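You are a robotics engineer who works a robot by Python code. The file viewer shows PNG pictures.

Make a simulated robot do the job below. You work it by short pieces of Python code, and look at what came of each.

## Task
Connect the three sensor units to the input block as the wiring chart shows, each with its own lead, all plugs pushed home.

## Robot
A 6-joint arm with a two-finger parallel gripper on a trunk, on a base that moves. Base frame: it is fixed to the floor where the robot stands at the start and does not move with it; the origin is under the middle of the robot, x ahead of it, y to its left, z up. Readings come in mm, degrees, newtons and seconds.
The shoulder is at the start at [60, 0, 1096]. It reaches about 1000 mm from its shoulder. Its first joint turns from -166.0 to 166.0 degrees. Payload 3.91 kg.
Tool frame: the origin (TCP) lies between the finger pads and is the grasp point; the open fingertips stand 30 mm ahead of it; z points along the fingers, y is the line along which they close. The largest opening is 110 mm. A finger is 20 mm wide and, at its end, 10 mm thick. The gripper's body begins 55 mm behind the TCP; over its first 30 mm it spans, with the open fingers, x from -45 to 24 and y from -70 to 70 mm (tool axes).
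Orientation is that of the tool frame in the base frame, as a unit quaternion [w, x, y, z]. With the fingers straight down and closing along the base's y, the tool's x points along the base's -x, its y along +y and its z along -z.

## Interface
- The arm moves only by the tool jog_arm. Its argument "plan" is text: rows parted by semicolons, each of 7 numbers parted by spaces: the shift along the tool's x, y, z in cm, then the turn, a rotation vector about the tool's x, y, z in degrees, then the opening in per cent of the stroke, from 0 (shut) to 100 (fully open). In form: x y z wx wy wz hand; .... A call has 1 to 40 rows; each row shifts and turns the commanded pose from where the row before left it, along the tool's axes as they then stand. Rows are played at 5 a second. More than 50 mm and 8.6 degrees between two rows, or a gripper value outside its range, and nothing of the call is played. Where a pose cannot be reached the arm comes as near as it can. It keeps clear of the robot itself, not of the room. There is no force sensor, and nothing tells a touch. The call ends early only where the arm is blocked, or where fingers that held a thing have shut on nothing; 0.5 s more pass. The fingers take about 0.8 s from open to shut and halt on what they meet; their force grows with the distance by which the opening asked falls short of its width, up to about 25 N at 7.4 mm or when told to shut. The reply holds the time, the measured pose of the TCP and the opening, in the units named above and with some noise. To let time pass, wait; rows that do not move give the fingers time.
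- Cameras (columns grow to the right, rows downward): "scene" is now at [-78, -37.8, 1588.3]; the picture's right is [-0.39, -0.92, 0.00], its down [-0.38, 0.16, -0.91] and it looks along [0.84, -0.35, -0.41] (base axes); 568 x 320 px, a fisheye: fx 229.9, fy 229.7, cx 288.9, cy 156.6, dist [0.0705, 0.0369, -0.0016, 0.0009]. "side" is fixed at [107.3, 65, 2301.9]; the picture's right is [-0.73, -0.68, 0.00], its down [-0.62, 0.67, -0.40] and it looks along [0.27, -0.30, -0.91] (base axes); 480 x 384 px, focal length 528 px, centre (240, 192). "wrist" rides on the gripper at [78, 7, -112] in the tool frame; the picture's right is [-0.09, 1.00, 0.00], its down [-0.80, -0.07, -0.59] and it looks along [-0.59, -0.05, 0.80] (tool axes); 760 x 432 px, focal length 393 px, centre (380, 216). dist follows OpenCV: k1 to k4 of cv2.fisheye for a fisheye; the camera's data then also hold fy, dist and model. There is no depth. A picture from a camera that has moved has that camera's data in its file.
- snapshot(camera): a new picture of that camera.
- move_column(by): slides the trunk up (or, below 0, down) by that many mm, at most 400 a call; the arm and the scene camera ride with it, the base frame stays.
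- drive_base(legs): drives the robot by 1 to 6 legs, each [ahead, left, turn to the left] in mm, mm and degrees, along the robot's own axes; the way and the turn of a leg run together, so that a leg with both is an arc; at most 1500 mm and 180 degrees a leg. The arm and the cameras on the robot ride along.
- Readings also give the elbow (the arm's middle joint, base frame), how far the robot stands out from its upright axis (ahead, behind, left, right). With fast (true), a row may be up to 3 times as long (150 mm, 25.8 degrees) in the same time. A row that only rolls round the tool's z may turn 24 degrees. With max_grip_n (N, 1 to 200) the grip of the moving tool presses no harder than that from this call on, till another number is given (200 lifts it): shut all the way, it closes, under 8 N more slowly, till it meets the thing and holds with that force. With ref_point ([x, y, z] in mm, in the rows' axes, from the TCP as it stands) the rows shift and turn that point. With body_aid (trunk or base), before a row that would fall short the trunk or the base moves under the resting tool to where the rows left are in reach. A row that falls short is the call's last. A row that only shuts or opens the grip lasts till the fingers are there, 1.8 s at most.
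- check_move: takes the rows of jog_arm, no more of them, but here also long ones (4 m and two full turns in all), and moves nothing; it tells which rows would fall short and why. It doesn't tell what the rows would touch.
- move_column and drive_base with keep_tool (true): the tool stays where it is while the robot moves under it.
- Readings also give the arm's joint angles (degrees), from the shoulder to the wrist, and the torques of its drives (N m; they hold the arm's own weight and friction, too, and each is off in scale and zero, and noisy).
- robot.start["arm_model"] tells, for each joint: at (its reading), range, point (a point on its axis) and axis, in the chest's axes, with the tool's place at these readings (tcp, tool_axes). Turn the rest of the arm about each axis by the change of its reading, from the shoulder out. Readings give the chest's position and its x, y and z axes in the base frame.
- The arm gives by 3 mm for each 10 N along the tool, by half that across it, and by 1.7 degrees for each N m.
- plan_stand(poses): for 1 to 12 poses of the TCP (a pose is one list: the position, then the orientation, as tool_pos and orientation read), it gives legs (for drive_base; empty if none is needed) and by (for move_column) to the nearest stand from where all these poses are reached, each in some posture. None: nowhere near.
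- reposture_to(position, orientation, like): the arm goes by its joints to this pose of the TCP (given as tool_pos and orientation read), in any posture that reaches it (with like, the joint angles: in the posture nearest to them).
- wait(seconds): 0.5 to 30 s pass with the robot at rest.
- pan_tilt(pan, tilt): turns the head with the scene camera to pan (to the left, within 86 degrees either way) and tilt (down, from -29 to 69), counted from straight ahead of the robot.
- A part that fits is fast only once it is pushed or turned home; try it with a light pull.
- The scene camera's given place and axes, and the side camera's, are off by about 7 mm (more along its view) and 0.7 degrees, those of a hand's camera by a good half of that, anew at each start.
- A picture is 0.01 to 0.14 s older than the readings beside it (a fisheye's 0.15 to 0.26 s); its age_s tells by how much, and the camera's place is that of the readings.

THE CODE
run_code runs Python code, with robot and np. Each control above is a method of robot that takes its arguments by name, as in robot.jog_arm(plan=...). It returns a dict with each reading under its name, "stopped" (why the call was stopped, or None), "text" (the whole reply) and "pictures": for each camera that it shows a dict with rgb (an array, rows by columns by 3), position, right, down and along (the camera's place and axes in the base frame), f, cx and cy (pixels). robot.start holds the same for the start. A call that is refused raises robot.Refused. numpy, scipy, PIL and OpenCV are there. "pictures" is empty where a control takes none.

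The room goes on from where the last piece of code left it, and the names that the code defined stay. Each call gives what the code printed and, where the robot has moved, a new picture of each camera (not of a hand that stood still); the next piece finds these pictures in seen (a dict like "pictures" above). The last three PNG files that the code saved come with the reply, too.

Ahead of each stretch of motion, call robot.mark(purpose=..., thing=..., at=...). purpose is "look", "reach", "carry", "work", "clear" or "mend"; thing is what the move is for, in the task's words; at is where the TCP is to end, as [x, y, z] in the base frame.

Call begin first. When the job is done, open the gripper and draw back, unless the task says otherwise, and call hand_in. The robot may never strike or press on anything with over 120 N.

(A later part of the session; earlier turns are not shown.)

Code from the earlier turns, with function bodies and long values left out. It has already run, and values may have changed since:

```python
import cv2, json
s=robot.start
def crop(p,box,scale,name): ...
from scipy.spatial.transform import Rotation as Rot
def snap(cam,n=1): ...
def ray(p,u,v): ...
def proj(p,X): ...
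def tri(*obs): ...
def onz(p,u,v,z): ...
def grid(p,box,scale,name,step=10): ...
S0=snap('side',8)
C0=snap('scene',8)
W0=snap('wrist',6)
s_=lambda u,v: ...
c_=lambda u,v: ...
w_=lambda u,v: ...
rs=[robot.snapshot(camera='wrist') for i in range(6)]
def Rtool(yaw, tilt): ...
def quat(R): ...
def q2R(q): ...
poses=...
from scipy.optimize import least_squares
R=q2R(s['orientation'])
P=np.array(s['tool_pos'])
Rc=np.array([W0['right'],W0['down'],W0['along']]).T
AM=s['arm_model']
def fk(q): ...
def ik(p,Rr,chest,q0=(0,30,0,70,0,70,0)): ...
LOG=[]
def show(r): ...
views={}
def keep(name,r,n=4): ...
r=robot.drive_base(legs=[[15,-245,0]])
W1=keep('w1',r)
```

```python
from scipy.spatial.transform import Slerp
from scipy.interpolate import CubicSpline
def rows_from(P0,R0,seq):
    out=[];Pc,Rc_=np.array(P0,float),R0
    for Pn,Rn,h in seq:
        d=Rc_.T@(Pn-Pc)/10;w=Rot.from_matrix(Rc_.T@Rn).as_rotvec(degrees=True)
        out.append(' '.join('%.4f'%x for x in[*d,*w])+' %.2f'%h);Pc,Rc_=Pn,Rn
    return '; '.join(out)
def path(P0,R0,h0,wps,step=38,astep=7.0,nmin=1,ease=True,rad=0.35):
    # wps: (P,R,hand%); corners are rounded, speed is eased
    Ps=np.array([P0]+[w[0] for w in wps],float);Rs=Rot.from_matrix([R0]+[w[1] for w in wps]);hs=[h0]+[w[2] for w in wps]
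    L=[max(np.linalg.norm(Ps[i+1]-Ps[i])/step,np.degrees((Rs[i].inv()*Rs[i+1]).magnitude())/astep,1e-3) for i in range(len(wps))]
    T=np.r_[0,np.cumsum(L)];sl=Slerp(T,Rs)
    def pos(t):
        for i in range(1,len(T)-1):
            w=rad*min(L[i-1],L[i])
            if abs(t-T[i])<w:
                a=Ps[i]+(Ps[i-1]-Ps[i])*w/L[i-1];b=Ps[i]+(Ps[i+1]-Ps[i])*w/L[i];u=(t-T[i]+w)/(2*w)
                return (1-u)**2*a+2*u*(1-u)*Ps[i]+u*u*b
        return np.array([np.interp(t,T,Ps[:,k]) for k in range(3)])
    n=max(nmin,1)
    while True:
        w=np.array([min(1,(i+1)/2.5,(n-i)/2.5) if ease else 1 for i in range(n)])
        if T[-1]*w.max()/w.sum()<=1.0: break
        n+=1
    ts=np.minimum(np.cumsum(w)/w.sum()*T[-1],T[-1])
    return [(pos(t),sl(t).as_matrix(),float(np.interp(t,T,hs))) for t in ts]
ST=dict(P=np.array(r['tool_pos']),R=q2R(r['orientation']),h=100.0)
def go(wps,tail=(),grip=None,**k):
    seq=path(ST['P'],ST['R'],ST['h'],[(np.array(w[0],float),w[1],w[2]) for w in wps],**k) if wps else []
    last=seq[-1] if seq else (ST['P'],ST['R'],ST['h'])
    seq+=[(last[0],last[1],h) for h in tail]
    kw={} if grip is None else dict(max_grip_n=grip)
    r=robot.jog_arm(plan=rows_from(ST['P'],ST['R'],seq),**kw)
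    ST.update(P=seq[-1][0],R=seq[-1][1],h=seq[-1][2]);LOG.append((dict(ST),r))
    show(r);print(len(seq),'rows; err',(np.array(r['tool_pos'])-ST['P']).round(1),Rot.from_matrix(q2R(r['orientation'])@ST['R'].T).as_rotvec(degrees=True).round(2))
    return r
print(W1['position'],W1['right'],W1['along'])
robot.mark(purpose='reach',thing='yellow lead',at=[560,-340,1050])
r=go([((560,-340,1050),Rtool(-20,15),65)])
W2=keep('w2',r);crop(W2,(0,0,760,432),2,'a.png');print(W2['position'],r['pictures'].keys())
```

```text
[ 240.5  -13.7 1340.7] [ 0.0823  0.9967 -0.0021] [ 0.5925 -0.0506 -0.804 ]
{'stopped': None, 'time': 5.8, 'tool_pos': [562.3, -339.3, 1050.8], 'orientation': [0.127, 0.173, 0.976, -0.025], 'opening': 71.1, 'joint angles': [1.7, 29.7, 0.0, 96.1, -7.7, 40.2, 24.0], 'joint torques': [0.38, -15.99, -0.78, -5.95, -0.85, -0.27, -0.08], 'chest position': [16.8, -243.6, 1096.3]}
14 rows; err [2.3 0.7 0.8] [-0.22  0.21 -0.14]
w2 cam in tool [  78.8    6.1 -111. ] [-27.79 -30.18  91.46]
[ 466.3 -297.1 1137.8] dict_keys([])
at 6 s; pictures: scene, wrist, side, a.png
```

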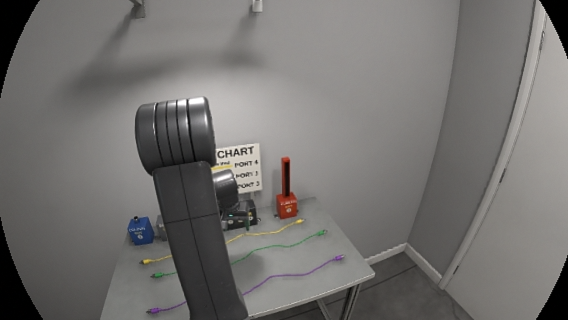

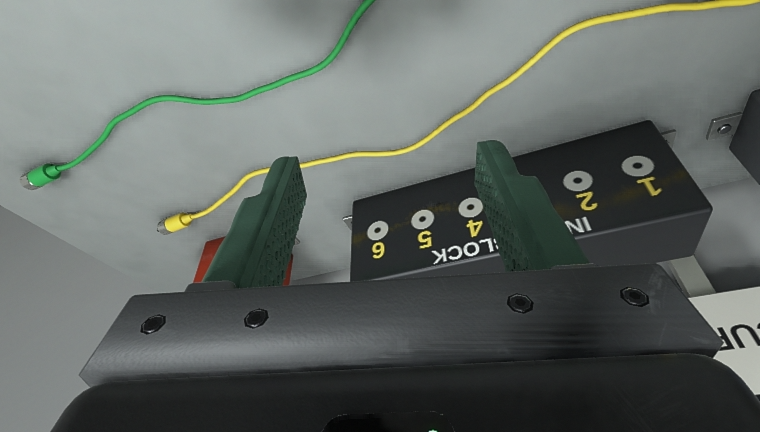

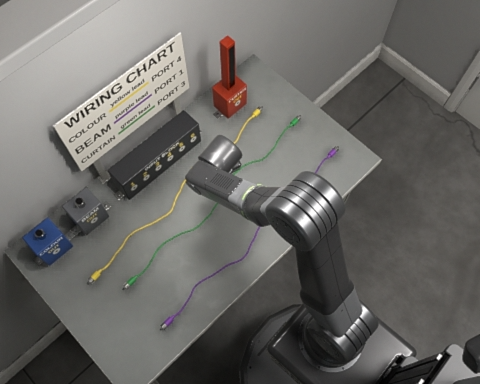

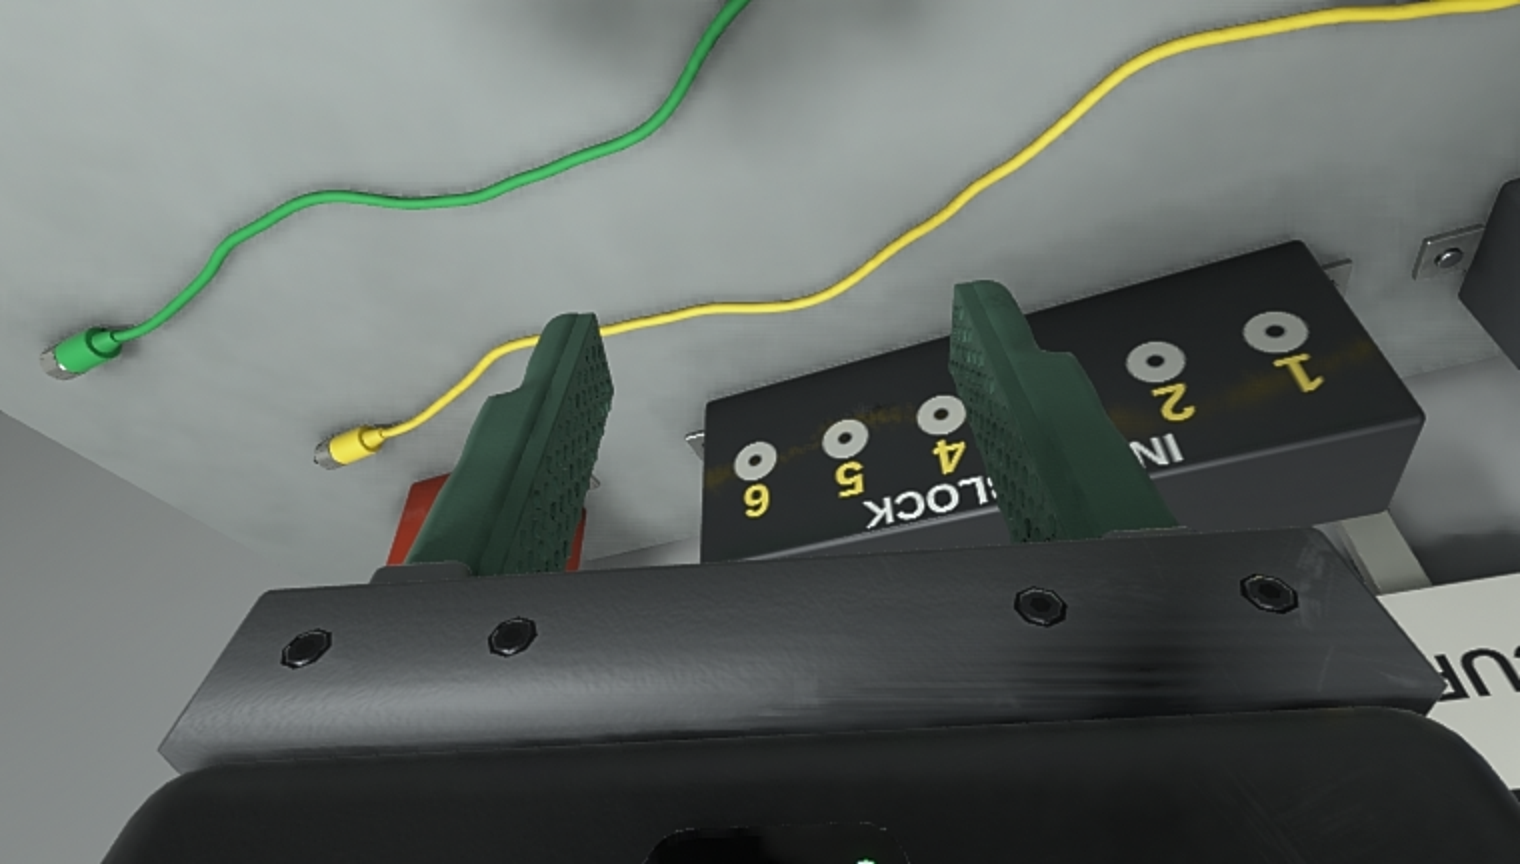

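```python
from scipy import ndimage as ndi
def ring(p,u,v,rad):
    # centre of a bright socket disc from its outer edge
    g=p['rgb'].astype(float).min(2) if True else None
    pts=[]
    for a in np.linspace(0,2*np.pi,72,endpoint=False):
        t=np.arange(0.45*rad,1.5*rad,0.1);val=ndi.map_coordinates(g,[v-.5+t*np.sin(a),u-.5+t*np.cos(a)],order=1)
        d=ndi.gaussian_filter1d(val,6,order=1);i=d.argmin()
        if d[i]<-1.5: pts.append((u+t[i]*np.cos(a),v+t[i]*np.sin(a)))
    pts=np.array(pts,np.float32)
    for it in range(4):
        (cx,cy),(A,B),th=cv2.fitEllipse(pts);c,s_2=np.cos(np.radians(th)),np.sin(np.radians(th));q=pts-[cx,cy]
        e=np.abs(np.hypot((q@[c,s_2])/(A/2),(q@[-s_2,c])/(B/2))-1)*rad
        pts=pts[e<max(0.4,np.percentile(e,85))]
    return round(cx,2),round(cy,2),round(A,1),round(B,1),len(pts)
for n,(u,v,rad) in dict(p1=(638,165.5,14),p2=(578,180.5,13),p4=(470.5,207.5,11),p5=(422.5,219.5,10.5),p6=(377.5,230.5,10)).items(): print(n,ring(W2,u,v,rad))
print(ring(W0,38.5,333,6.5),ring(W0,64.5,332.5,6.5),ring(W1,59,320.5,6.5))
def blob(p,u,v,col,rad):
    a=p['rgb'].astype(float);Rr,G,B=a[...,0],a[...,1],a[...,2]
    m={'y':np.minimum(Rr,G)-B,'g':G-np.maximum(Rr,B),'p':np.minimum(Rr,B)-G}[col]
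    k=6;x0,y0=int(u-3*rad),int(v-3*rad);x0=max(x0,0);y0=max(y0,0)
    sub=cv2.resize(m[y0:int(v+3*rad),x0:int(u+3*rad)],None,fx=k,fy=k,interpolation=cv2.INTER_CUBIC)
    mk=(sub>0.45*np.percentile(sub,97)).astype(np.uint8)
    d=int(rad*1.3*k)|1;mk=cv2.morphologyEx(mk,cv2.MORPH_OPEN,cv2.getStructuringElement(cv2.MORPH_ELLIPSE,(d,d)))
    yy,xx=np.nonzero(mk);return round(x0+(xx.mean()+.5)/k,2),round(y0+(yy.mean()+.5)/k,2)
OB=[]
for n,vw,u,v,c,rad in[('PL','w0',221.5,135,'p',6.5),('YL','w0',297,265.5,'y',5),('PL','w1',408,108.5,'p',6.5),('GL','w1',407.5,208.5,'g',5.5),('YL','w1',444,249.5,'y',5),('YR','w1',38,283.5,'y',4.5),('YR','w2',175,223.5,'y',7.5),('GR','w2',42,175.5,'g',8.5)]:
    b=blob(views[vw],u,v,c,rad);print(n,vw,b);OB.append((n,vw,*b,0.7))
grid(W2,(260,140,340,220),10,'a.png');grid(W2,(450,120,530,200),10,'b.png');grid(W1,(380,90,450,125),14,'c.png')
```

```text
p1 (637.85, 166.12, 20.6, 32.1, 71)
p2 (577.95, 181.02, 20.4, 29.2, 72)
p4 (470.73, 207.59, 19.2, 24.8, 72)
p5 (422.68, 219.53, 18.4, 23.6, 72)
p6 (377.79, 230.63, 17.3, 22.6, 72)
(38.78, 333.11, 7.9, 16.7, 71) (64.39, 332.83, 8.1, 16.2, 71) (58.74, 320.65, 8.1, 16.9, 72)
PL w0 (np.float64(220.42), np.float64(135.54))
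YL w0 (np.float64(296.23), np.float64(266.04))
PL w1 (np.float64(406.79), np.float64(108.85))
GL w1 (np.float64(406.28), np.float64(209.02))
YL w1 (np.float64(443.19), np.float64(250.01))
YR w1 (np.float64(40.23), np.float64(283.57))
YR w2 (np.float64(177.61), np.float64(222.63))
GR w2 (np.float64(43.55), np.float64(175.34))
at 6 s; pictures: a.png, b.png, c.png
```

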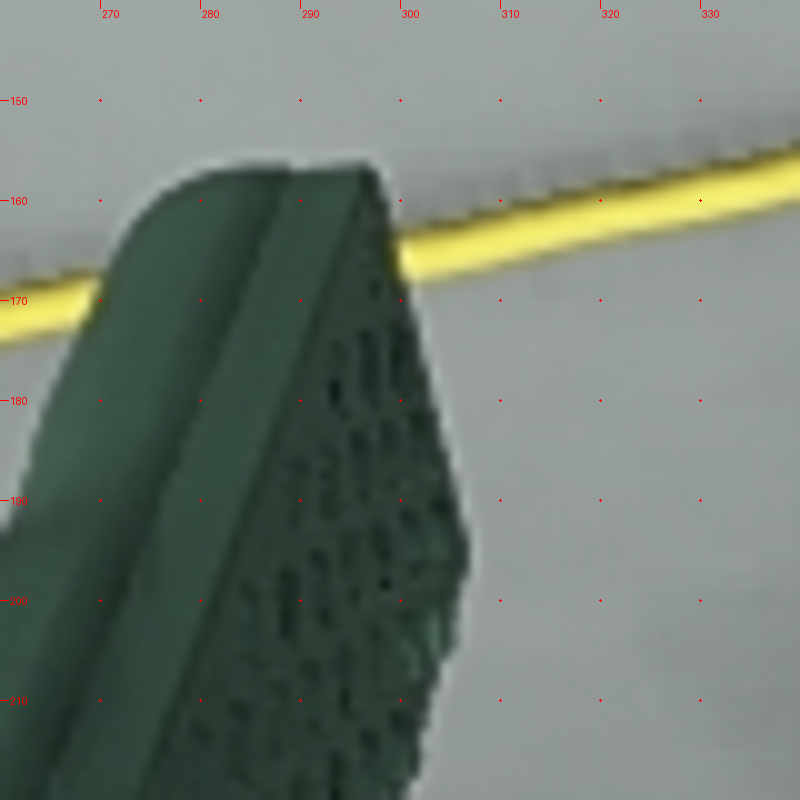

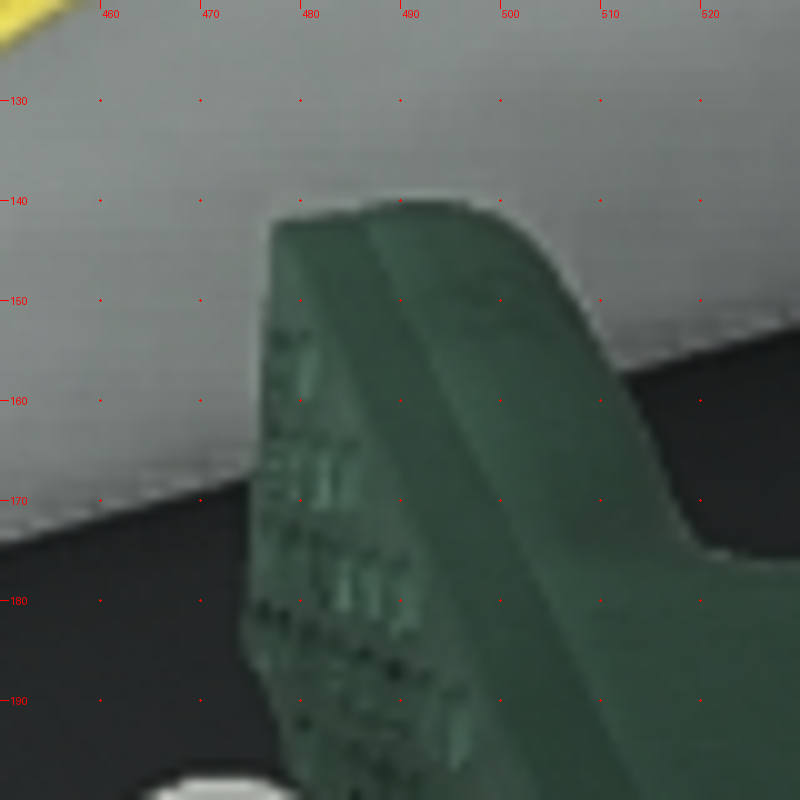

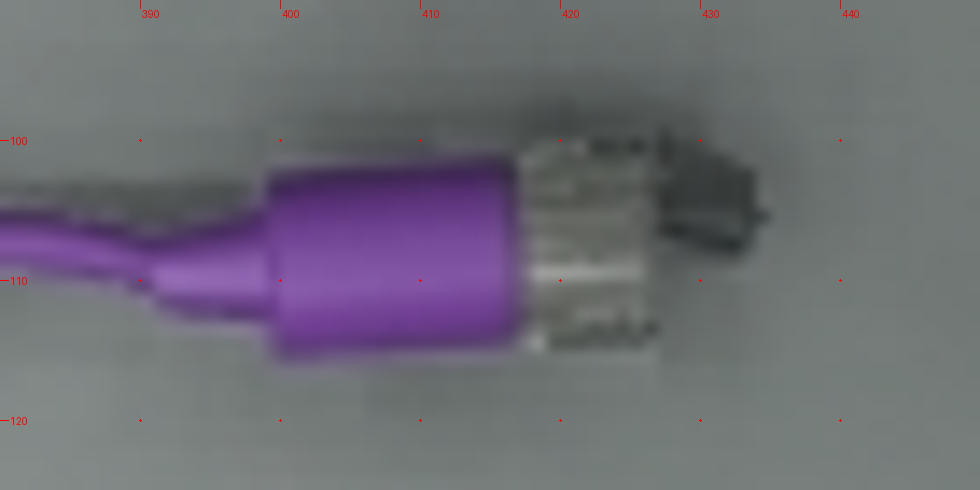

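```python
views['s']=S0;views['c0']=C0
OB=[('PL','w0',222,135.3,.8),('YL','w0',297.2,265.8,.8),('PL','w1',408.2,108.4,.6),('GL','w1',407.3,208.8,.6),('YL','w1',444.1,249.8,.6),('YR','w1',38.8,283.6,1.),('YR','w2',175.8,223.2,1.),('GR','w2',42.3,175.8,1.),
('p1','w2',637.85,166.12,.4),('p2','w2',577.95,181.02,.4),('p4','w2',470.73,207.59,.4),('p5','w2',422.68,219.53,.4),('p6','w2',377.79,230.63,.4),
('p6','w0',38.78,333.11,.4),('p5','w0',64.39,332.83,.4),('curt','w1',58.74,320.65,.4)]
for n,q in dict(colour=(170,754),beam=(283,660),p1=(402,562),p2=(438,532),p3=(475,502),p4=(511,474),p5=(546,445),p6=(580,417),curt=(712,309),PL=(507,965),YL=(288,827),GL=(396,843),PR=(998,459),GR=(885,366),YR=(770,338)).items(): OB.append((n,'s',q[0]/3,q[1]/3,.6))
for n,q in dict(PR=(1209,627),GR=(1107,528),YR=(1001,483),p6=(786,471),p5=(741,480),p4=(696,489),p3=(651,498),curt=(951,432)).items(): OB.append((n,'c0',140+q[0]/5,110+q[1]/5,.6))
FING=[((10,-55,30),(250.7,160.0)),((-10,-55,30),(263.2,199)),((10,55,30),(527,137.5)),((-10,55,30),(521,180.5)),
((10,-35.6,30),(297.4,156.2)),((-10,-35.6,30),(307.2,195.5)),((10,35.6,30),(477.2,141.8)),((-10,35.6,30),(474.2,183.6))]
M0p=np.array([77.8,7.0,-111.5]);M0R=Rot.from_rotvec([-27.55,-30.22,91.5],degrees=True).as_matrix()
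def corr(p,d):
    Rc=np.array([p['right'],p['down'],p['along']]).T;U,_,Vt=np.linalg.svd(Rc);Rc=U@Vt
    q=dict(p);q['position']=p['position']+Rc@d[:3];R2=Rc@Rot.from_rotvec(d[3:6],degrees=True).as_matrix()
    q['right'],q['down'],q['along']=R2.T;return q
TC0=dict(position=M0p,right=M0R[:,0],down=M0R[:,1],along=M0R[:,2],f=393.4,cx=380.,cy=216.)
CAL={}
def BA(verbose=True):
    names=sorted({o[0] for o in OB});wv=sorted({o[1] for o in OB if o[1][0]=='w'})
    X0=[]
    for n in names:
        ob=[(views[o[1]],o[2],o[3]) for o in OB if o[0]==n]
        X0.append(tri(*ob)[0] if len(ob)>1 else onz(*ob[0],915))
    def unpack(x):
        return x[:6],x[6:12],x[12:18],x[18:20],{v:x[20+6*i:26+6*i] for i,v in enumerate(wv)},{n:x[20+6*len(wv)+3*i:][:3] for i,n in enumerate(names)}
    def f(x):
        dw,ds,dc,fg,dv,X=unpack(x);res=[]
        cams={v:corr(corr(views[v],dv[v]),dw) for v in wv};cams['s']=corr(S0,ds);cams['c0']=corr(C0,dc)
        for n,v,u,w,sg in OB: res+=list((proj(cams[v],X[n])-[u,w])/sg)
        tc=corr(TC0,dw)
        for Xf,uv in FING: res+=list((proj(tc,np.array(Xf)+[np.sign(Xf[0])*fg[0],0,fg[1]])-uv)/.6)
        res+=list(dw/[3,3,4,.3,.3,.3])+list(ds/[6,6,10,.6,.6,.6])+list(dc/[6,6,10,.6,.6,.6])+list(fg/[.5,.7])
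        for v in wv: res+=list(dv[v]/([.5]*3+[.06]*3))
        pl=[X[n][2] for n in names if n in('PL','PR','GL','GR','YL','YR')];res+=list((np.array(pl)-np.mean(pl))/.3)
        for i in range(2,6): res+=list((X['p%d'%i]-(X['p1']+(X['p6']-X['p1'])*(i-1)/5))/.1)
        res+=[(X['p1'][2]-X['p6'][2])/.1]+[(X[n][2]-X['p1'][2])/5 for n in('colour','beam','curt')]
        return np.array(res)
    r=least_squares(f,np.r_[np.zeros(20+6*len(wv)),np.ravel(X0)],x_scale='jac')
    dw,ds,dc,fg,dv,X=unpack(r.x);sd=np.sqrt(np.diag(np.linalg.inv(r.jac.T@r.jac)));sw,_,_,_,_,sX=unpack(sd)
    CAL.update(dw=dw,ds=ds,dc=dc,X=X,TC=corr(TC0,dw),dv=dv)
    print('cost',round(r.cost,1),'dw',dw.round(2),sw.round(2),'fg',fg.round(2),'ds',ds.round(1))
    if verbose:
        for n in names: print(n,X[n].round(1),sX[n].round(1))
        for i,o in enumerate(OB):
            if np.abs(r.fun[2*i:2*i+2]).max()>2: print('big',o,r.fun[2*i:2*i+2].round(1))
        print({v:dv[v].round(2).tolist() for v in wv})
BA()
```

```text
cost 6.3 dw [-2.75 -2.5  -1.56 -0.02 -0.14 -0.09] [0.4  0.69 0.62 0.19 0.13 0.09] fg [-0.37 -0.09] ds [ 0.2 -1.   7.   0.1  0.2  0.3]
GL [575.3  -7.  868. ] [2.  1.2 2. ]
GR [ 572.6 -700.7  868. ] [1.7 2.9 2. ]
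PL [4.221e+02 6.000e-01 8.680e+02] [1.4 1.  2. ]
PR [ 415.5 -695.2  868. ] [2.4 3.1 2. ]
YL [659.9  48.5 868. ] [2.3 1.2 2. ]
YR [ 682.8 -645.8  868. ] [2.2 2.6 2. ]
beam [770.3 -54.1 905.5] [3.8 2.1 5.3]
colour [777.   76.6 905.5] [3.9 2.2 5.3]
curt [ 735.2 -612.9  907.6] [3.2 3.1 3. ]
p1 [ 761.8 -198.5  905.5] [2.2 1.2 1.8]
p2 [ 758.9 -244.7  905.5] [2.2 1.  1.8]
p3 [ 756.1 -290.9  905.5] [2.2 0.9 1.8]
p4 [ 753.3 -337.1  905.5] [2.2 0.9 1.8]
p5 [ 750.5 -383.4  905.5] [2.2 1.  1.8]
p6 [ 747.6 -429.6  905.5] [2.3 1.1 1.8]
{'w0': [0.16, 0.14, 0.04, -0.02, 0.02, -0.01], 'w1': [-0.19, -0.15, -0.0, 0.02, -0.02, -0.0], 'w2': [0.03, 0.04, -0.05, -0.0, -0.0, -0.0]}
at 6 s; pictures: none, as the robot has not moved
```

```python
np.set_printoptions(suppress=True,precision=2)
def cw(p): return corr(p,CAL['dw'])
def cs(p): return corr(p,CAL['ds'])
def onpl(p,u,v,X0,n):
    o,d=ray(p,u,v);n=np.array(n,float);return o+d*((np.array(X0)-o)@n)/(d@n)
grid(W1,(0,270,130,432),7,'a.png');grid(S0,(200,25,280,130),10,'b.png');grid(S0,(10,170,140,280),8,'c.png')
nb=np.array([np.cos(np.radians(-3.5)),np.sin(np.radians(-3.5)),0])
for uv in[(650,120),(712,208),(353,202)]: print(onpl(cw(W2),*uv,CAL['X']['p4'],nb))
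for uv in[(54,299.8),(100.5,299)]: print(onz(cw(W1),*uv,860))
for uv in[(54,299.8),(100.5,299),(13,348),(65,346)]: print(onpl(cw(W1),*uv,CAL['X']['curt'],nb))
for uv in[(132,296),(660,263)]: print(onpl(CAL['TC'],*uv,(0,0,-55),(0,0,1)),onpl(CAL['TC'],*uv,(0,0,-60),(0,0,1)))
for uv in[(79,374),(724,341)]: print(onpl(CAL['TC'],*uv,(24,0,-55),(1,0,0)),onpl(CAL['TC'],*uv,(19,0,-55),(1,0,0)))
```

```text
[ 763.45 -170.92  858.37]
[ 763.45 -170.89  959.22]
[ 745.9  -457.83  858.91]
[ 733.62 -653.56  860.  ]
[ 738.07 -567.86  860.  ]
[ 732.74 -652.42  860.86]
[ 737.92 -567.69  860.15]
[ 732.86 -650.42  961.89]
[ 737.91 -567.82  959.  ]
[ 23.1  -53.24 -55.  ] [ 28.24 -48.11 -60.  ]
[ 23.5   53.82 -55.  ] [ 28.61  49.44 -60.  ]
[ 24.   -52.43 -73.47] [ 19.   -57.43 -70.15]
[ 24.    53.38 -73.17] [ 19.    57.67 -69.82]
at 6 s; pictures: a.png, b.png, c.png
```

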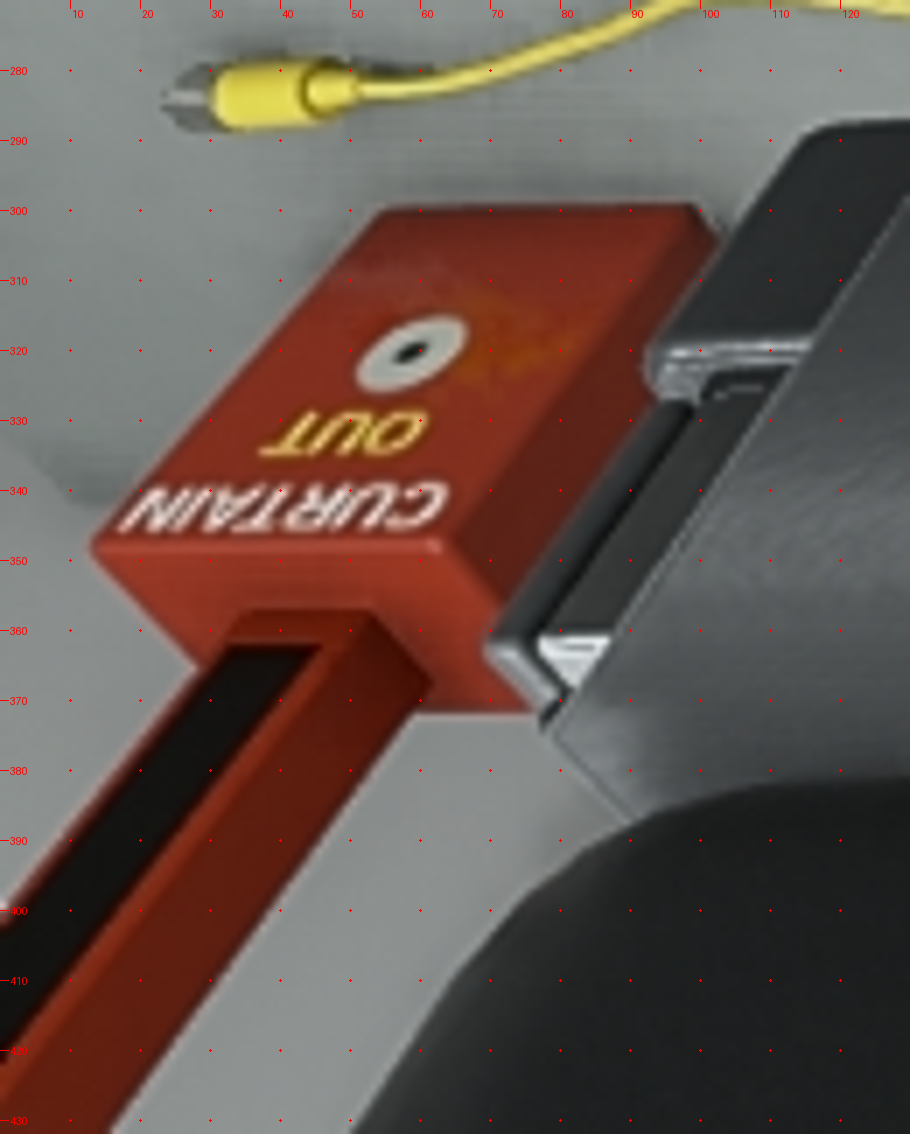

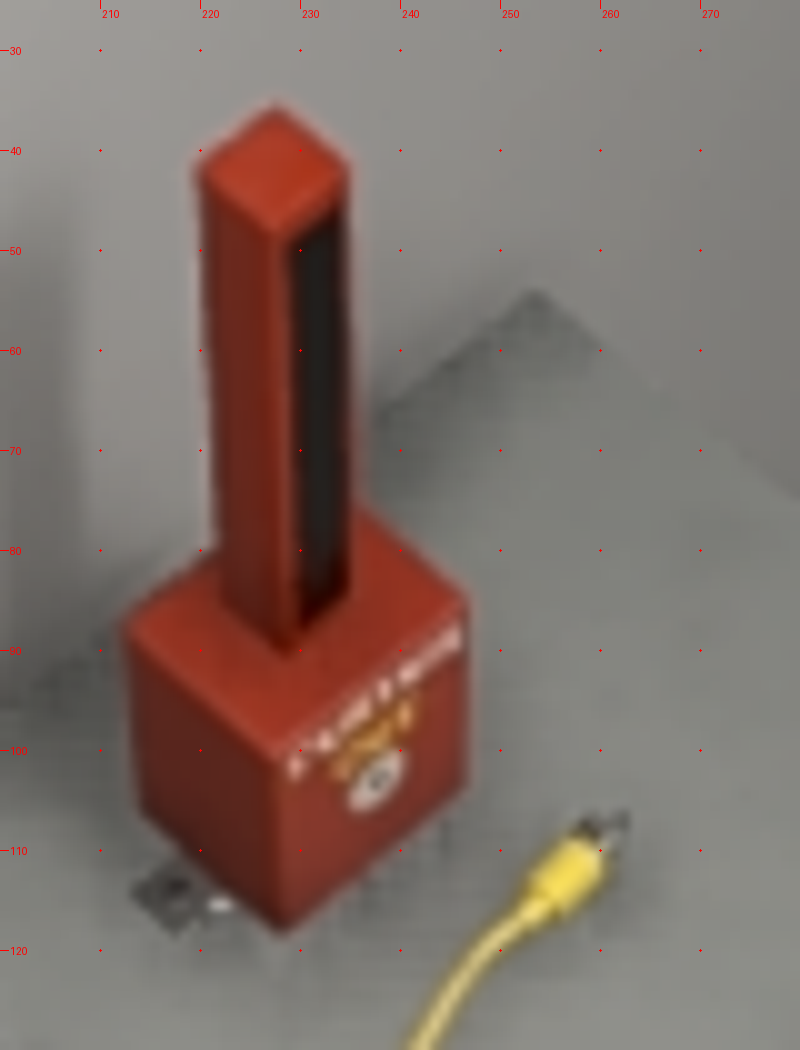

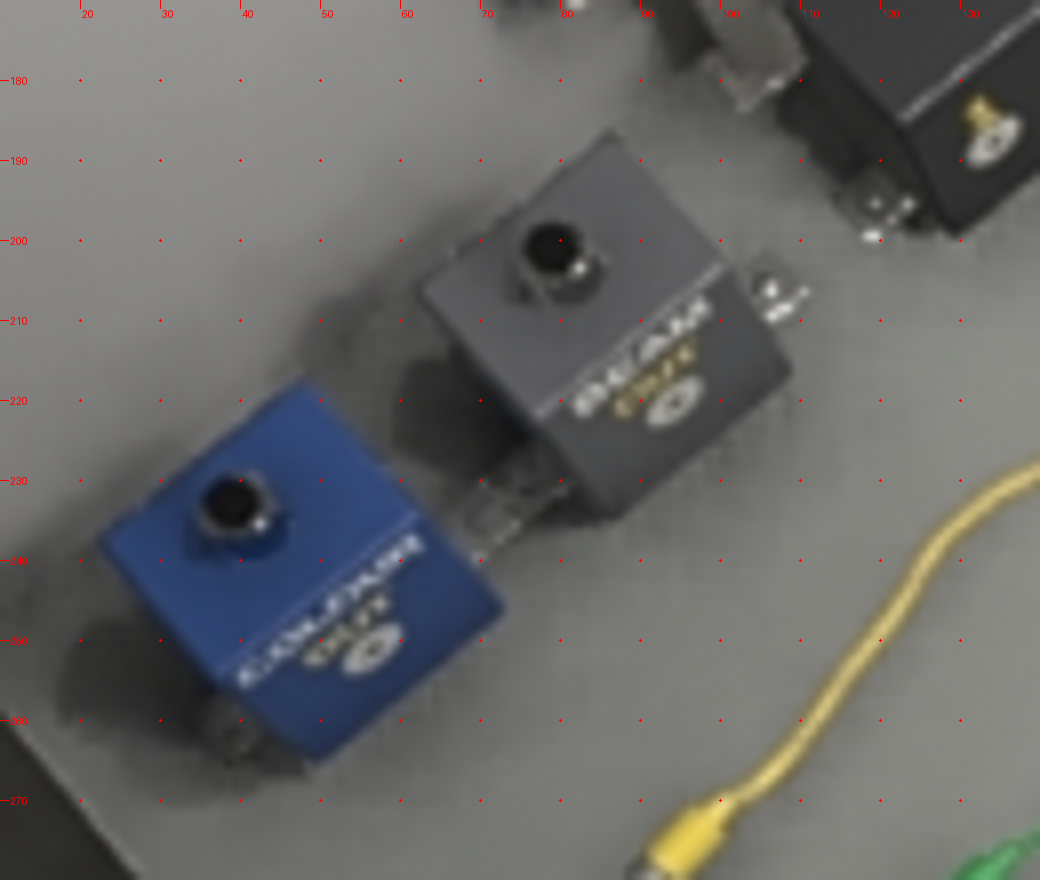

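```python
def Rgr(yaw,tilt,roll=0):
    ax=np.array([np.cos(np.radians(yaw)),np.sin(np.radians(yaw)),0])
    return Rot.from_rotvec(ax*np.radians(roll)).as_matrix()@Rtool(yaw,tilt)
def toolpose(p):
    Rc=np.array([p['right'],p['down'],p['along']]).T;U,_,Vt=np.linalg.svd(Rc);Rt=U@Vt@M0R.T
    return p['position']-Rt@M0p,Rt
Rg=Rgr(-92,5,10);print(Rg)
print(toolpose(W2)[0],Rot.from_matrix(toolpose(W2)[1]@ST['R'].T).as_rotvec(degrees=True))
ST['P'],ST['R']=toolpose(W2)
Ph=CAL['X']['YR']-Rg[:,2]*(27+45)
robot.mark(purpose='reach',thing='yellow lead',at=Ph.round().tolist())
r=go([(Ph-Rg[:,2]*45+[-10,25,0],Rgr(-87,6,9),26),(Ph,Rg,24)])
W3=keep('w3',r);crop(W3,(0,0,760,432),2,'a.png');grid(W3,(330,40,470,210),7,'b.png');print(toolpose(W3)[0]-ST['P'],Rot.from_matrix(toolpose(W3)[1]@ST['R'].T).as_rotvec(degrees=True))
```

```text
[[ 0.05  0.98  0.17]
 [ 1.   -0.03 -0.09]
 [-0.09  0.17 -0.98]]
[ 561.55 -339.51 1050.27] [-0.14  0.04 -0.03]
{'stopped': None, 'time': 9.7, 'tool_pos': [670.8, -642.0, 939.4], 'orientation': [0.093, 0.719, 0.689, 0.031], 'opening': 25.3, 'joint angles': [28.9, 63.2, 0.0, 50.8, 0.1, 54.7, 63.7], 'joint torques': [-0.14, -27.92, -0.58, -7.15, -0.91, -0.34, -0.07], 'chest position': [17.5, -245.8, 1096.5]}
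13 rows; err [ 0.2 -2.9  0.8] [ 0.13 -0.15  0.01]
w3 cam in tool [  78.1    7.2 -110.3] [-27.5  -30.2   91.49]
[ 0.7  -2.61 -0.48] [ 0.17 -0.13  0.03]
at 10 s; pictures: scene, wrist, side, a.png, b.png
```

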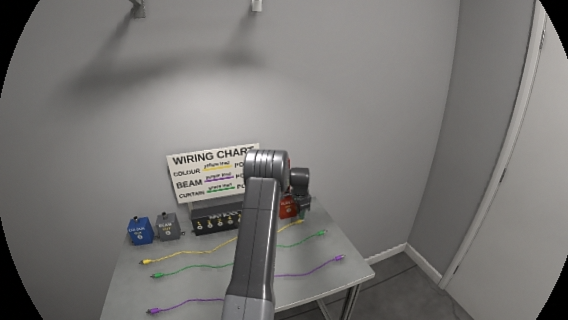

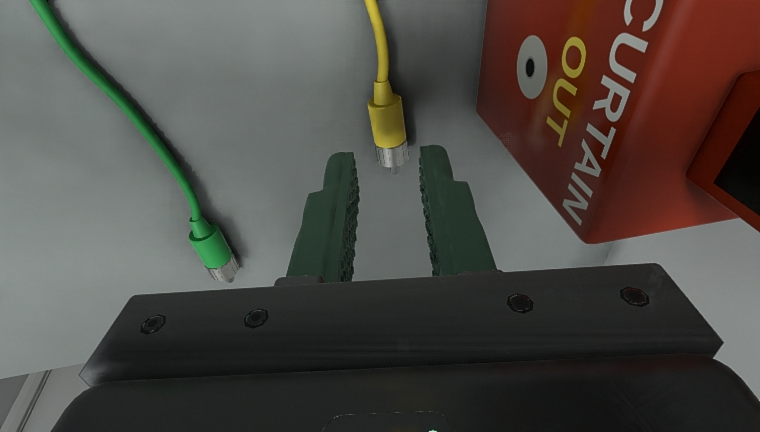

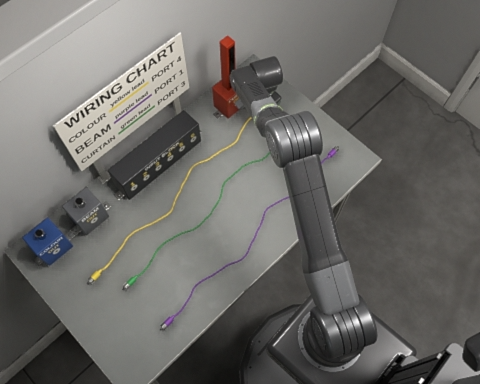

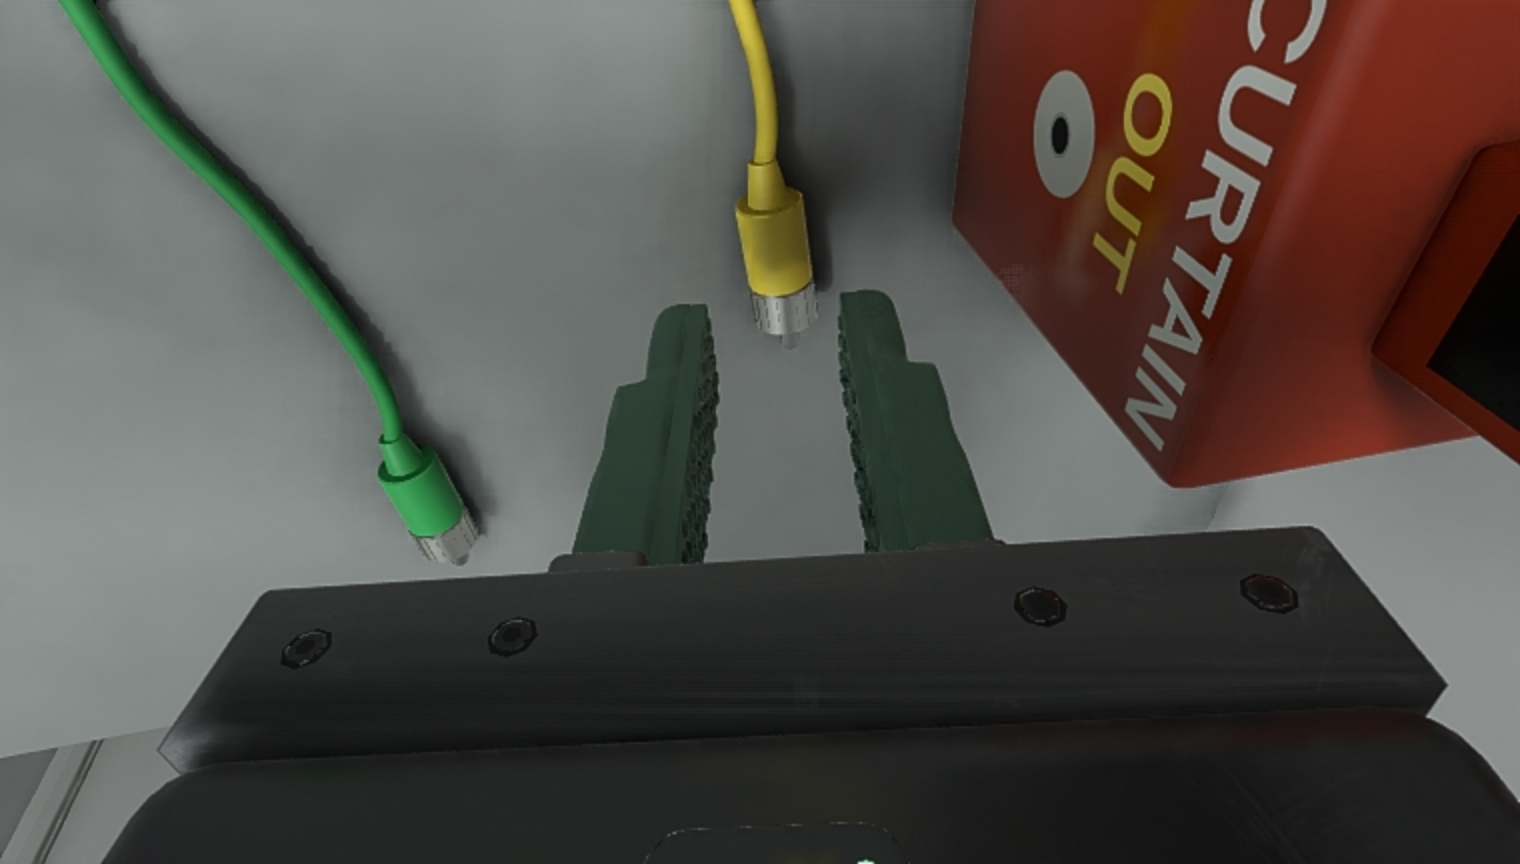

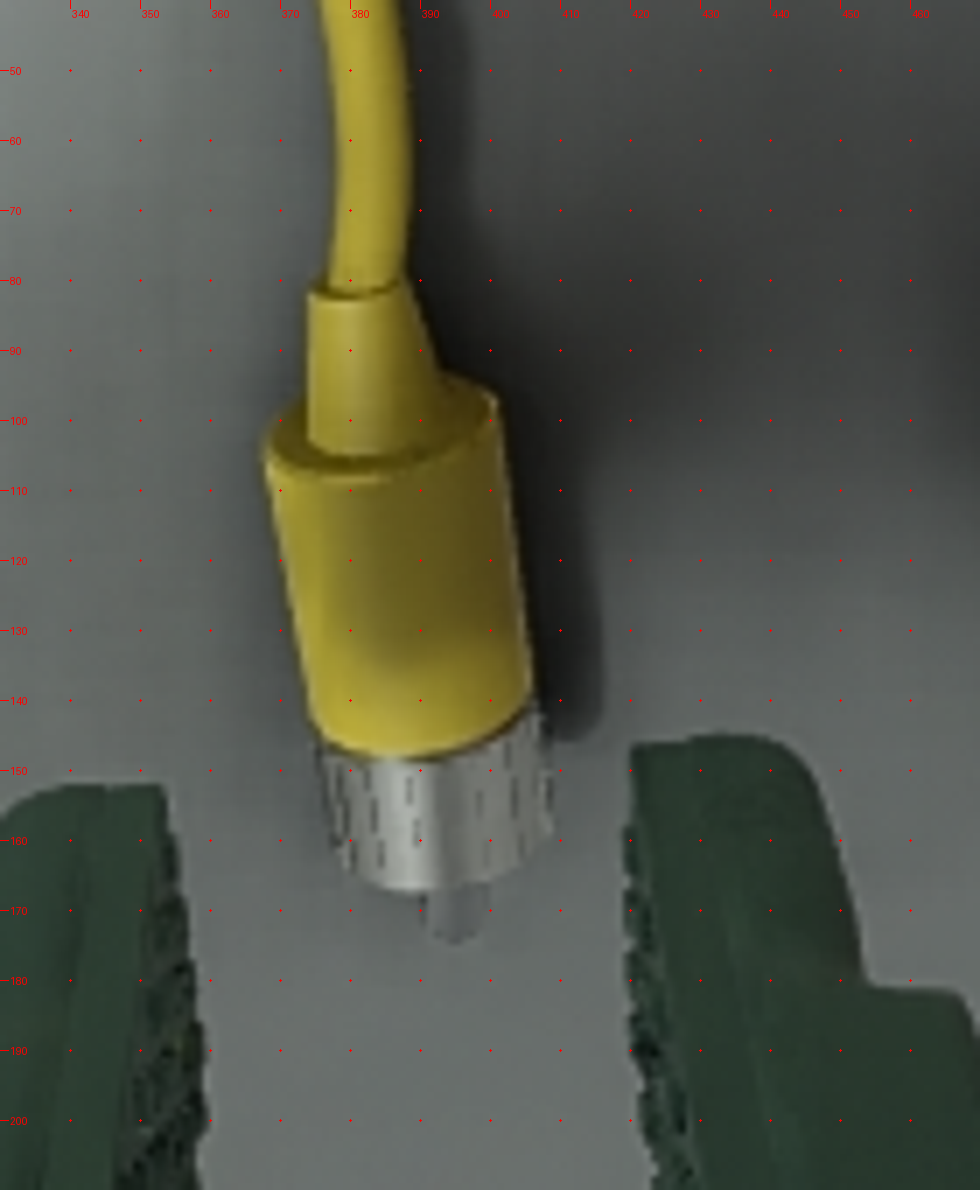

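```python
def ring2(p,u,v,thr=None,win=70):
    # grey disc by region growing, then sub-pixel ellipse on its outer edge
    g=p['rgb'].astype(float).min(2);k=4;x0,y0=max(int(u-win),0),max(int(v-win),0)
    sub=cv2.resize(g[y0:int(v+win),x0:int(u+win)],None,fx=k,fy=k,interpolation=cv2.INTER_LINEAR)
    seed=(int((v-y0)*k),int((u-x0)*k));thr=thr or sub[seed]*0.62
    lab,_=ndi.label(sub>thr);m=ndi.binary_fill_holes(lab==lab[seed]).astype(np.uint8)
    c=max(cv2.findContours(m,cv2.RETR_EXTERNAL,cv2.CHAIN_APPROX_NONE)[0],key=len)[:,0].astype(np.float32)
    c=(c+.5)/k+[x0,y0];(cx,cy),(A,B),th=cv2.fitEllipse(c.astype(np.float32));return (cx,cy,A,B),c
def circ_on_plane(cam,c,X0,n=nb,rad=None):
    Q=np.array([onpl(cam,u,v,X0,n) for u,v in c[::3]]);e1=np.cross([0,0,1],n);a=(Q-X0)@e1;b=Q[:,2]-X0[2]
    rr=least_squares(lambda x:np.hypot(a-x[0],b-x[1])-(rad or x[2]),[a.mean(),b.mean(),11],loss='cauchy',f_scale=.2)
    return X0+e1*rr.x[0]+np.array([0,0,rr.x[1]]),rr.x[2],np.median(np.abs(rr.fun))
e,c=ring2(W3,533,48);X,rad,err=circ_on_plane(cw(W3),c,CAL['X']['curt']);uv=proj(cw(W3),X);print(e,X,rad,err,uv)
OB+=[('curt','w3',*uv,.4),('YR','w3',387.6,121.0,.6),('GR','w3',210.7,244.2,1.)]
FING+=[((10,-13.0,30),(353.3,152.0)),((10,13.0,30),(420.0,146.4))]
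BA()
c3=cw(W3)
z=CAL['X']['YR'][2]
pts=[onz(c3,*uv,z) for uv in[(381.2,80),(384.5,100.3),(390.5,140.7),(393.3,159.5),(395.2,172)]]
print(pts,[np.linalg.norm(pts[i+1]-pts[i]) for i in range(4)]);d=pts[3]-pts[1];print(np.degrees(np.arctan2(d[1],d[0])))
print(np.linalg.norm(onz(c3,367.7,103.5,z)-onz(c3,401.3,97,z)),np.linalg.norm(onz(c3,390.3,168,z)-onz(c3,399.7,167,z)))
print(onpl(c3,476,110.5,CAL['X']['curt'],nb),onpl(c3,585,242,CAL['X']['curt'],nb),onz(c3,686.5,176,960))
grid(W3,(170,200,260,290),10,'b.png')
```

```text
(532.118896484375, 66.87676239013672, 30.108205795288086, 63.25531768798828) [ 735.08 -614.12  906.15] 11.11195307404522 0.040331801791461785 [531.04  67.76]
cost 12.7 dw [-3.04 -2.41 -1.44  0.02 -0.06 -0.07] [0.27 0.62 0.62 0.16 0.08 0.09] fg [-0.39 -0.06] ds [ 0.1 -0.7  7.   0.1  0.1  0.3]
GL [576.5  -6.7 865.4] [1.6 1.  1.5]
GR [ 574.  -701.2  865.3] [0.8 1.2 1.4]
PL [422.7   0.8 865.4] [1.1 0.8 1.5]
PR [ 416.4 -695.9  865.4] [2.  2.4 1.5]
YL [661.5  48.8 865.4] [1.8 1.  1.5]
YR [ 684.6 -646.3  865.4] [0.7 0.9 1.5]
beam [771.1 -53.6 904.4] [3.5 2.  5.3]
colour [777.8  77.3 904.4] [3.6 2.  5.3]
curt [ 736.1 -615.2  904.5] [1.4 1.2 2.3]
p1 [ 762.7 -197.5  904.4] [1.7 0.9 1.7]
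p2 [ 759.8 -243.8  904.4] [1.6 0.7 1.7]
p3 [ 757.  -290.2  904.4] [1.6 0.6 1.7]
p4 [ 754.1 -336.5  904.4] [1.5 0.7 1.7]
p5 [ 751.2 -382.8  904.4] [1.5 0.8 1.7]
p6 [ 748.3 -429.2  904.4] [1.6 1.  1.7]
{'w0': [0.26, 0.16, -0.01, -0.04, 0.02, -0.03], 'w1': [-0.35, -0.24, 0.01, 0.04, -0.05, 0.02], 'w2': [0.22, -0.22, 0.27, 0.02, 0.03, 0.0], 'w3': [0.0, 0.34, -0.24, -0.02, -0.0, -0.01]}
[array([ 684.04, -624.66,  865.39]), array([ 684.41, -634.74,  865.39]), array([ 684.95, -657.14,  865.39]), array([ 685.24, -668.8 ,  865.39]), array([ 685.46, -677.07,  865.39])] [np.float64(10.094572923292853), np.float64(22.397379999160275), np.float64(11.670687741453987), np.float64(8.269237396606236)]
-88.61151796724411
16.463318931356863 5.229902578510096
[ 733.69 -654.36  857.35] [ 733.69 -654.49  959.37] [ 761.19 -633.32  960.  ]
at 10 s; pictures: b.png
```

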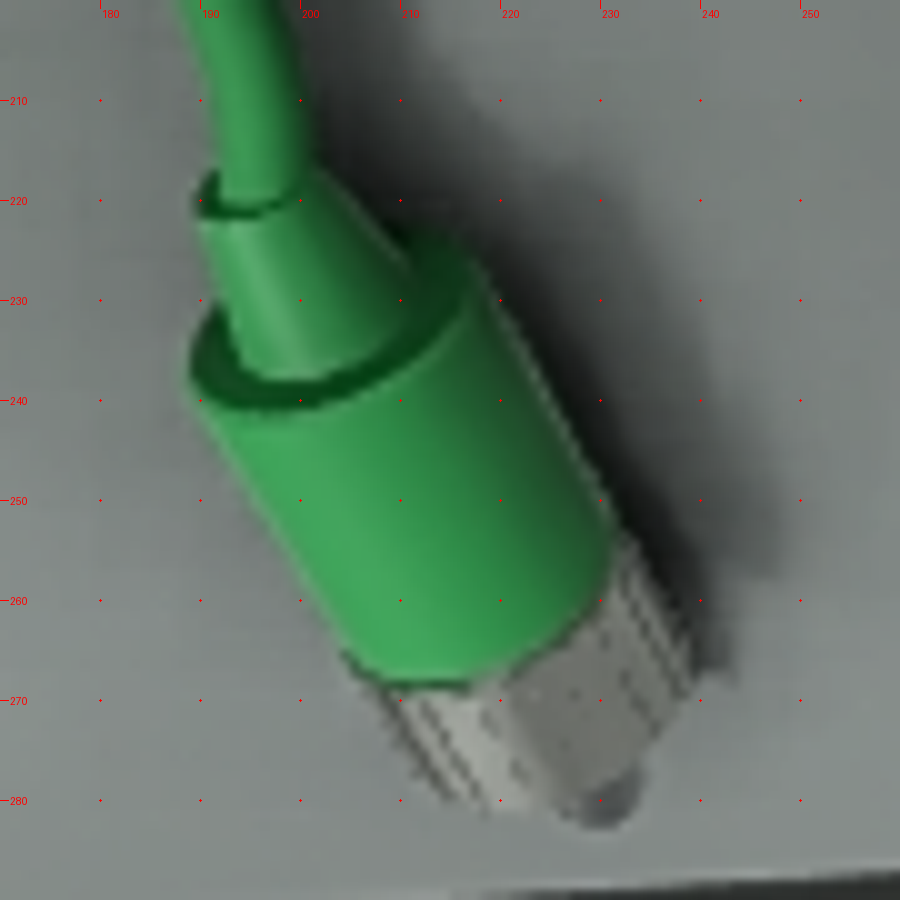

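```python
def sync(p): ST['P'],ST['R']=toolpose(p)
sync(W3)
Rg=Rgr(-88.6,5,10);Pg=np.array([684.7,-646,865.5])-Rg[:,2]*26.3
robot.mark(purpose='reach',thing='yellow lead',at=Pg.round().tolist())
r=go([(Pg,Rg,24)],step=14)
W4=keep('w4',r);print(toolpose(W4)[0]-ST['P'],Rot.from_matrix(toolpose(W4)[1]@ST['R'].T).as_rotvec(degrees=True))
grid(W4,(320,100,470,280),6,'b.png')
```

```text
{'stopped': None, 'time': 11.2, 'tool_pos': [681.0, -644.6, 893.9], 'orientation': [0.092, 0.699, 0.709, 0.03], 'opening': 25.1, 'joint angles': [28.6, 68.2, 0.0, 48.3, 0.3, 52.4, 60.7], 'joint torques': [-0.6, -25.42, -0.56, -5.85, -0.48, -0.33, -0.04], 'chest position': [17.1, -245.5, 1096.6]}
6 rows; err [ 0.9 -0.8  2.6] [-0.15  0.15 -0.17]
w4 cam in tool [  80.2    6.7 -110.1] [-27.51 -30.33  91.4 ]
[0.65 1.39 1.03] [-0.21  0.27 -0.14]
at 11 s; pictures: scene, wrist, side, b.png
```

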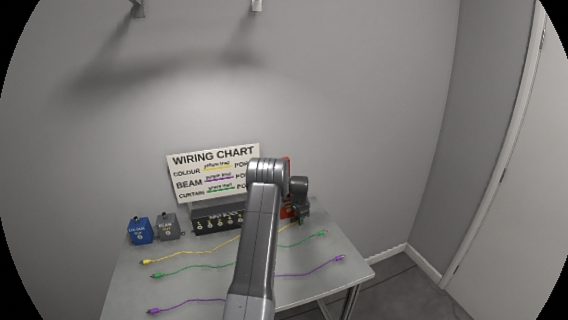

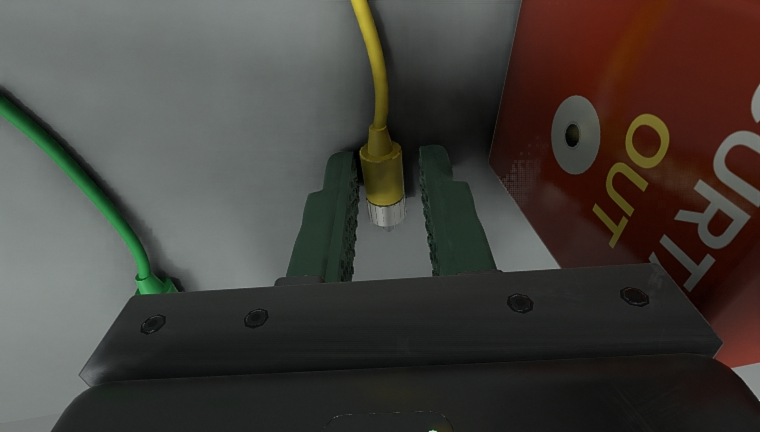

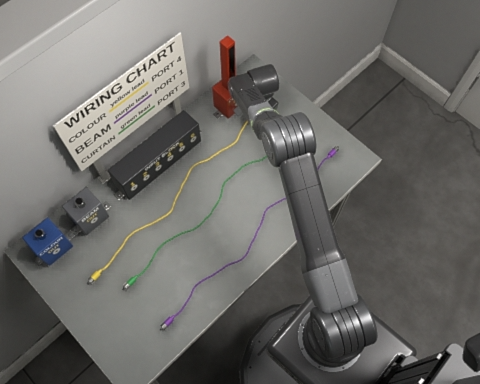

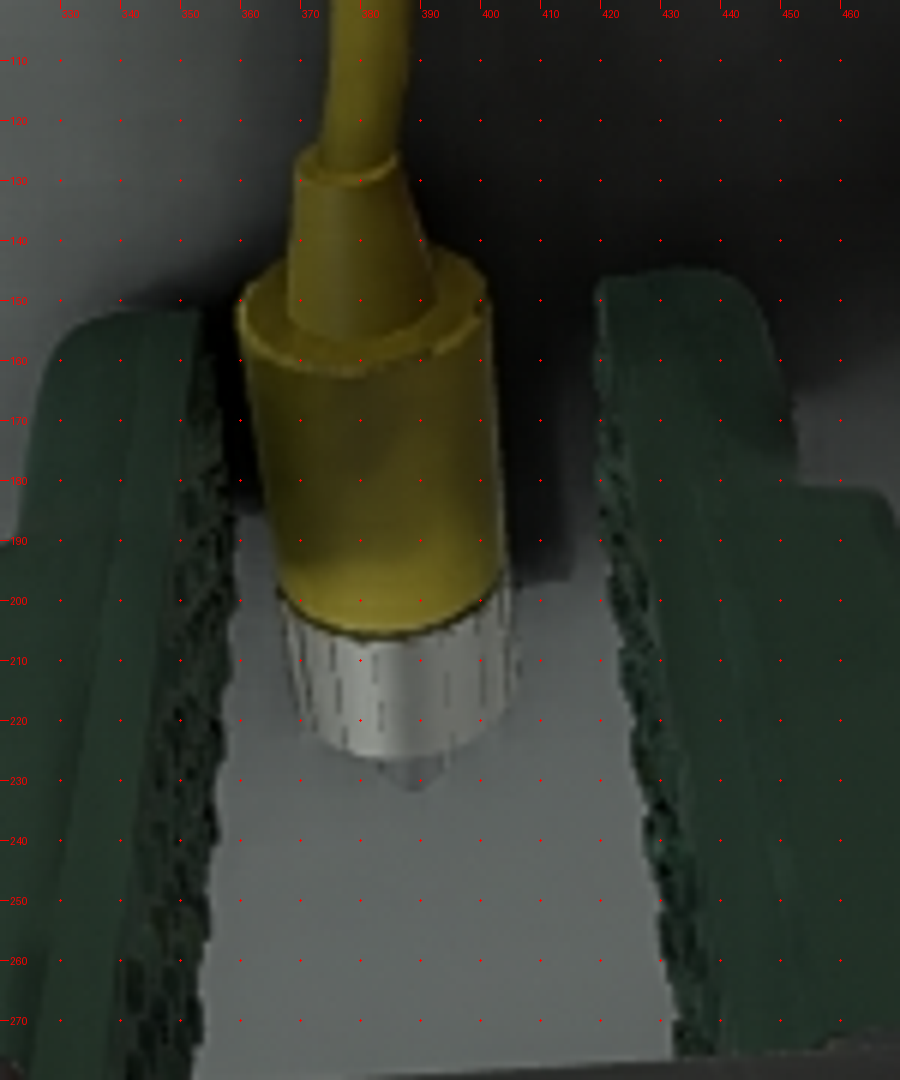

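```python
def gripto(h,grip=None):
    kw={} if grip is None else dict(max_grip_n=grip)
    r=robot.jog_arm(plan='0 0 0 0 0 0 %.2f'%h,**kw);ST['h']=h;show(r);return r
r=gripto(0)
W5=keep('w5',r);print(toolpose(W5)[0]-ST['P'],Rot.from_matrix(toolpose(W5)[1]@ST['R'].T).as_rotvec(degrees=True))
def gam(p,g=.6):
    q=dict(p);q['rgb']=(255*(p['rgb']/255.)**g).astype(np.uint8);return q
grid(gam(W5),(320,100,470,280),6,'b.png')
e,c=ring2(W4,580,112);X,rad,err=circ_on_plane(cw(W4),c,CAL['X']['curt']);uv=proj(cw(W4),X);print(e,X,rad,err,uv)
print(tri((cw(W4),380.6,151.5),(cw(W3),384.5,100.3)),onz(cw(W4),380.6,151.5,865.4))
```

```text
{'stopped': None, 'time': 12.0, 'tool_pos': [679.8, -643.6, 894.3], 'orientation': [0.09, 0.7, 0.708, 0.031], 'opening': 15.1, 'joint angles': [28.7, 68.3, 0.0, 48.1, 0.7, 52.6, 60.4], 'joint torques': [-0.84, -26.41, -0.61, -6.08, -0.43, -0.5, -0.07], 'chest position': [17.0, -245.7, 1096.5]}
w5 cam in tool [  79.5    6.3 -110.7] [-27.68 -29.97  91.31]
[-0.15  1.89  1.99] [ 0.11  0.08 -0.03]
(575.9555053710938, 134.70126342773438, 48.401485443115234, 78.64676666259766) [ 736.08 -615.29  902.38] 11.414374231143663 0.040475359754801765 [573.66 135.52]
(array([ 684.2, -636.3,  862.1]), [0.7, 0.7]) [ 683.  -634.1  865.4]
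at 12 s; pictures: scene, wrist, side, b.png
```

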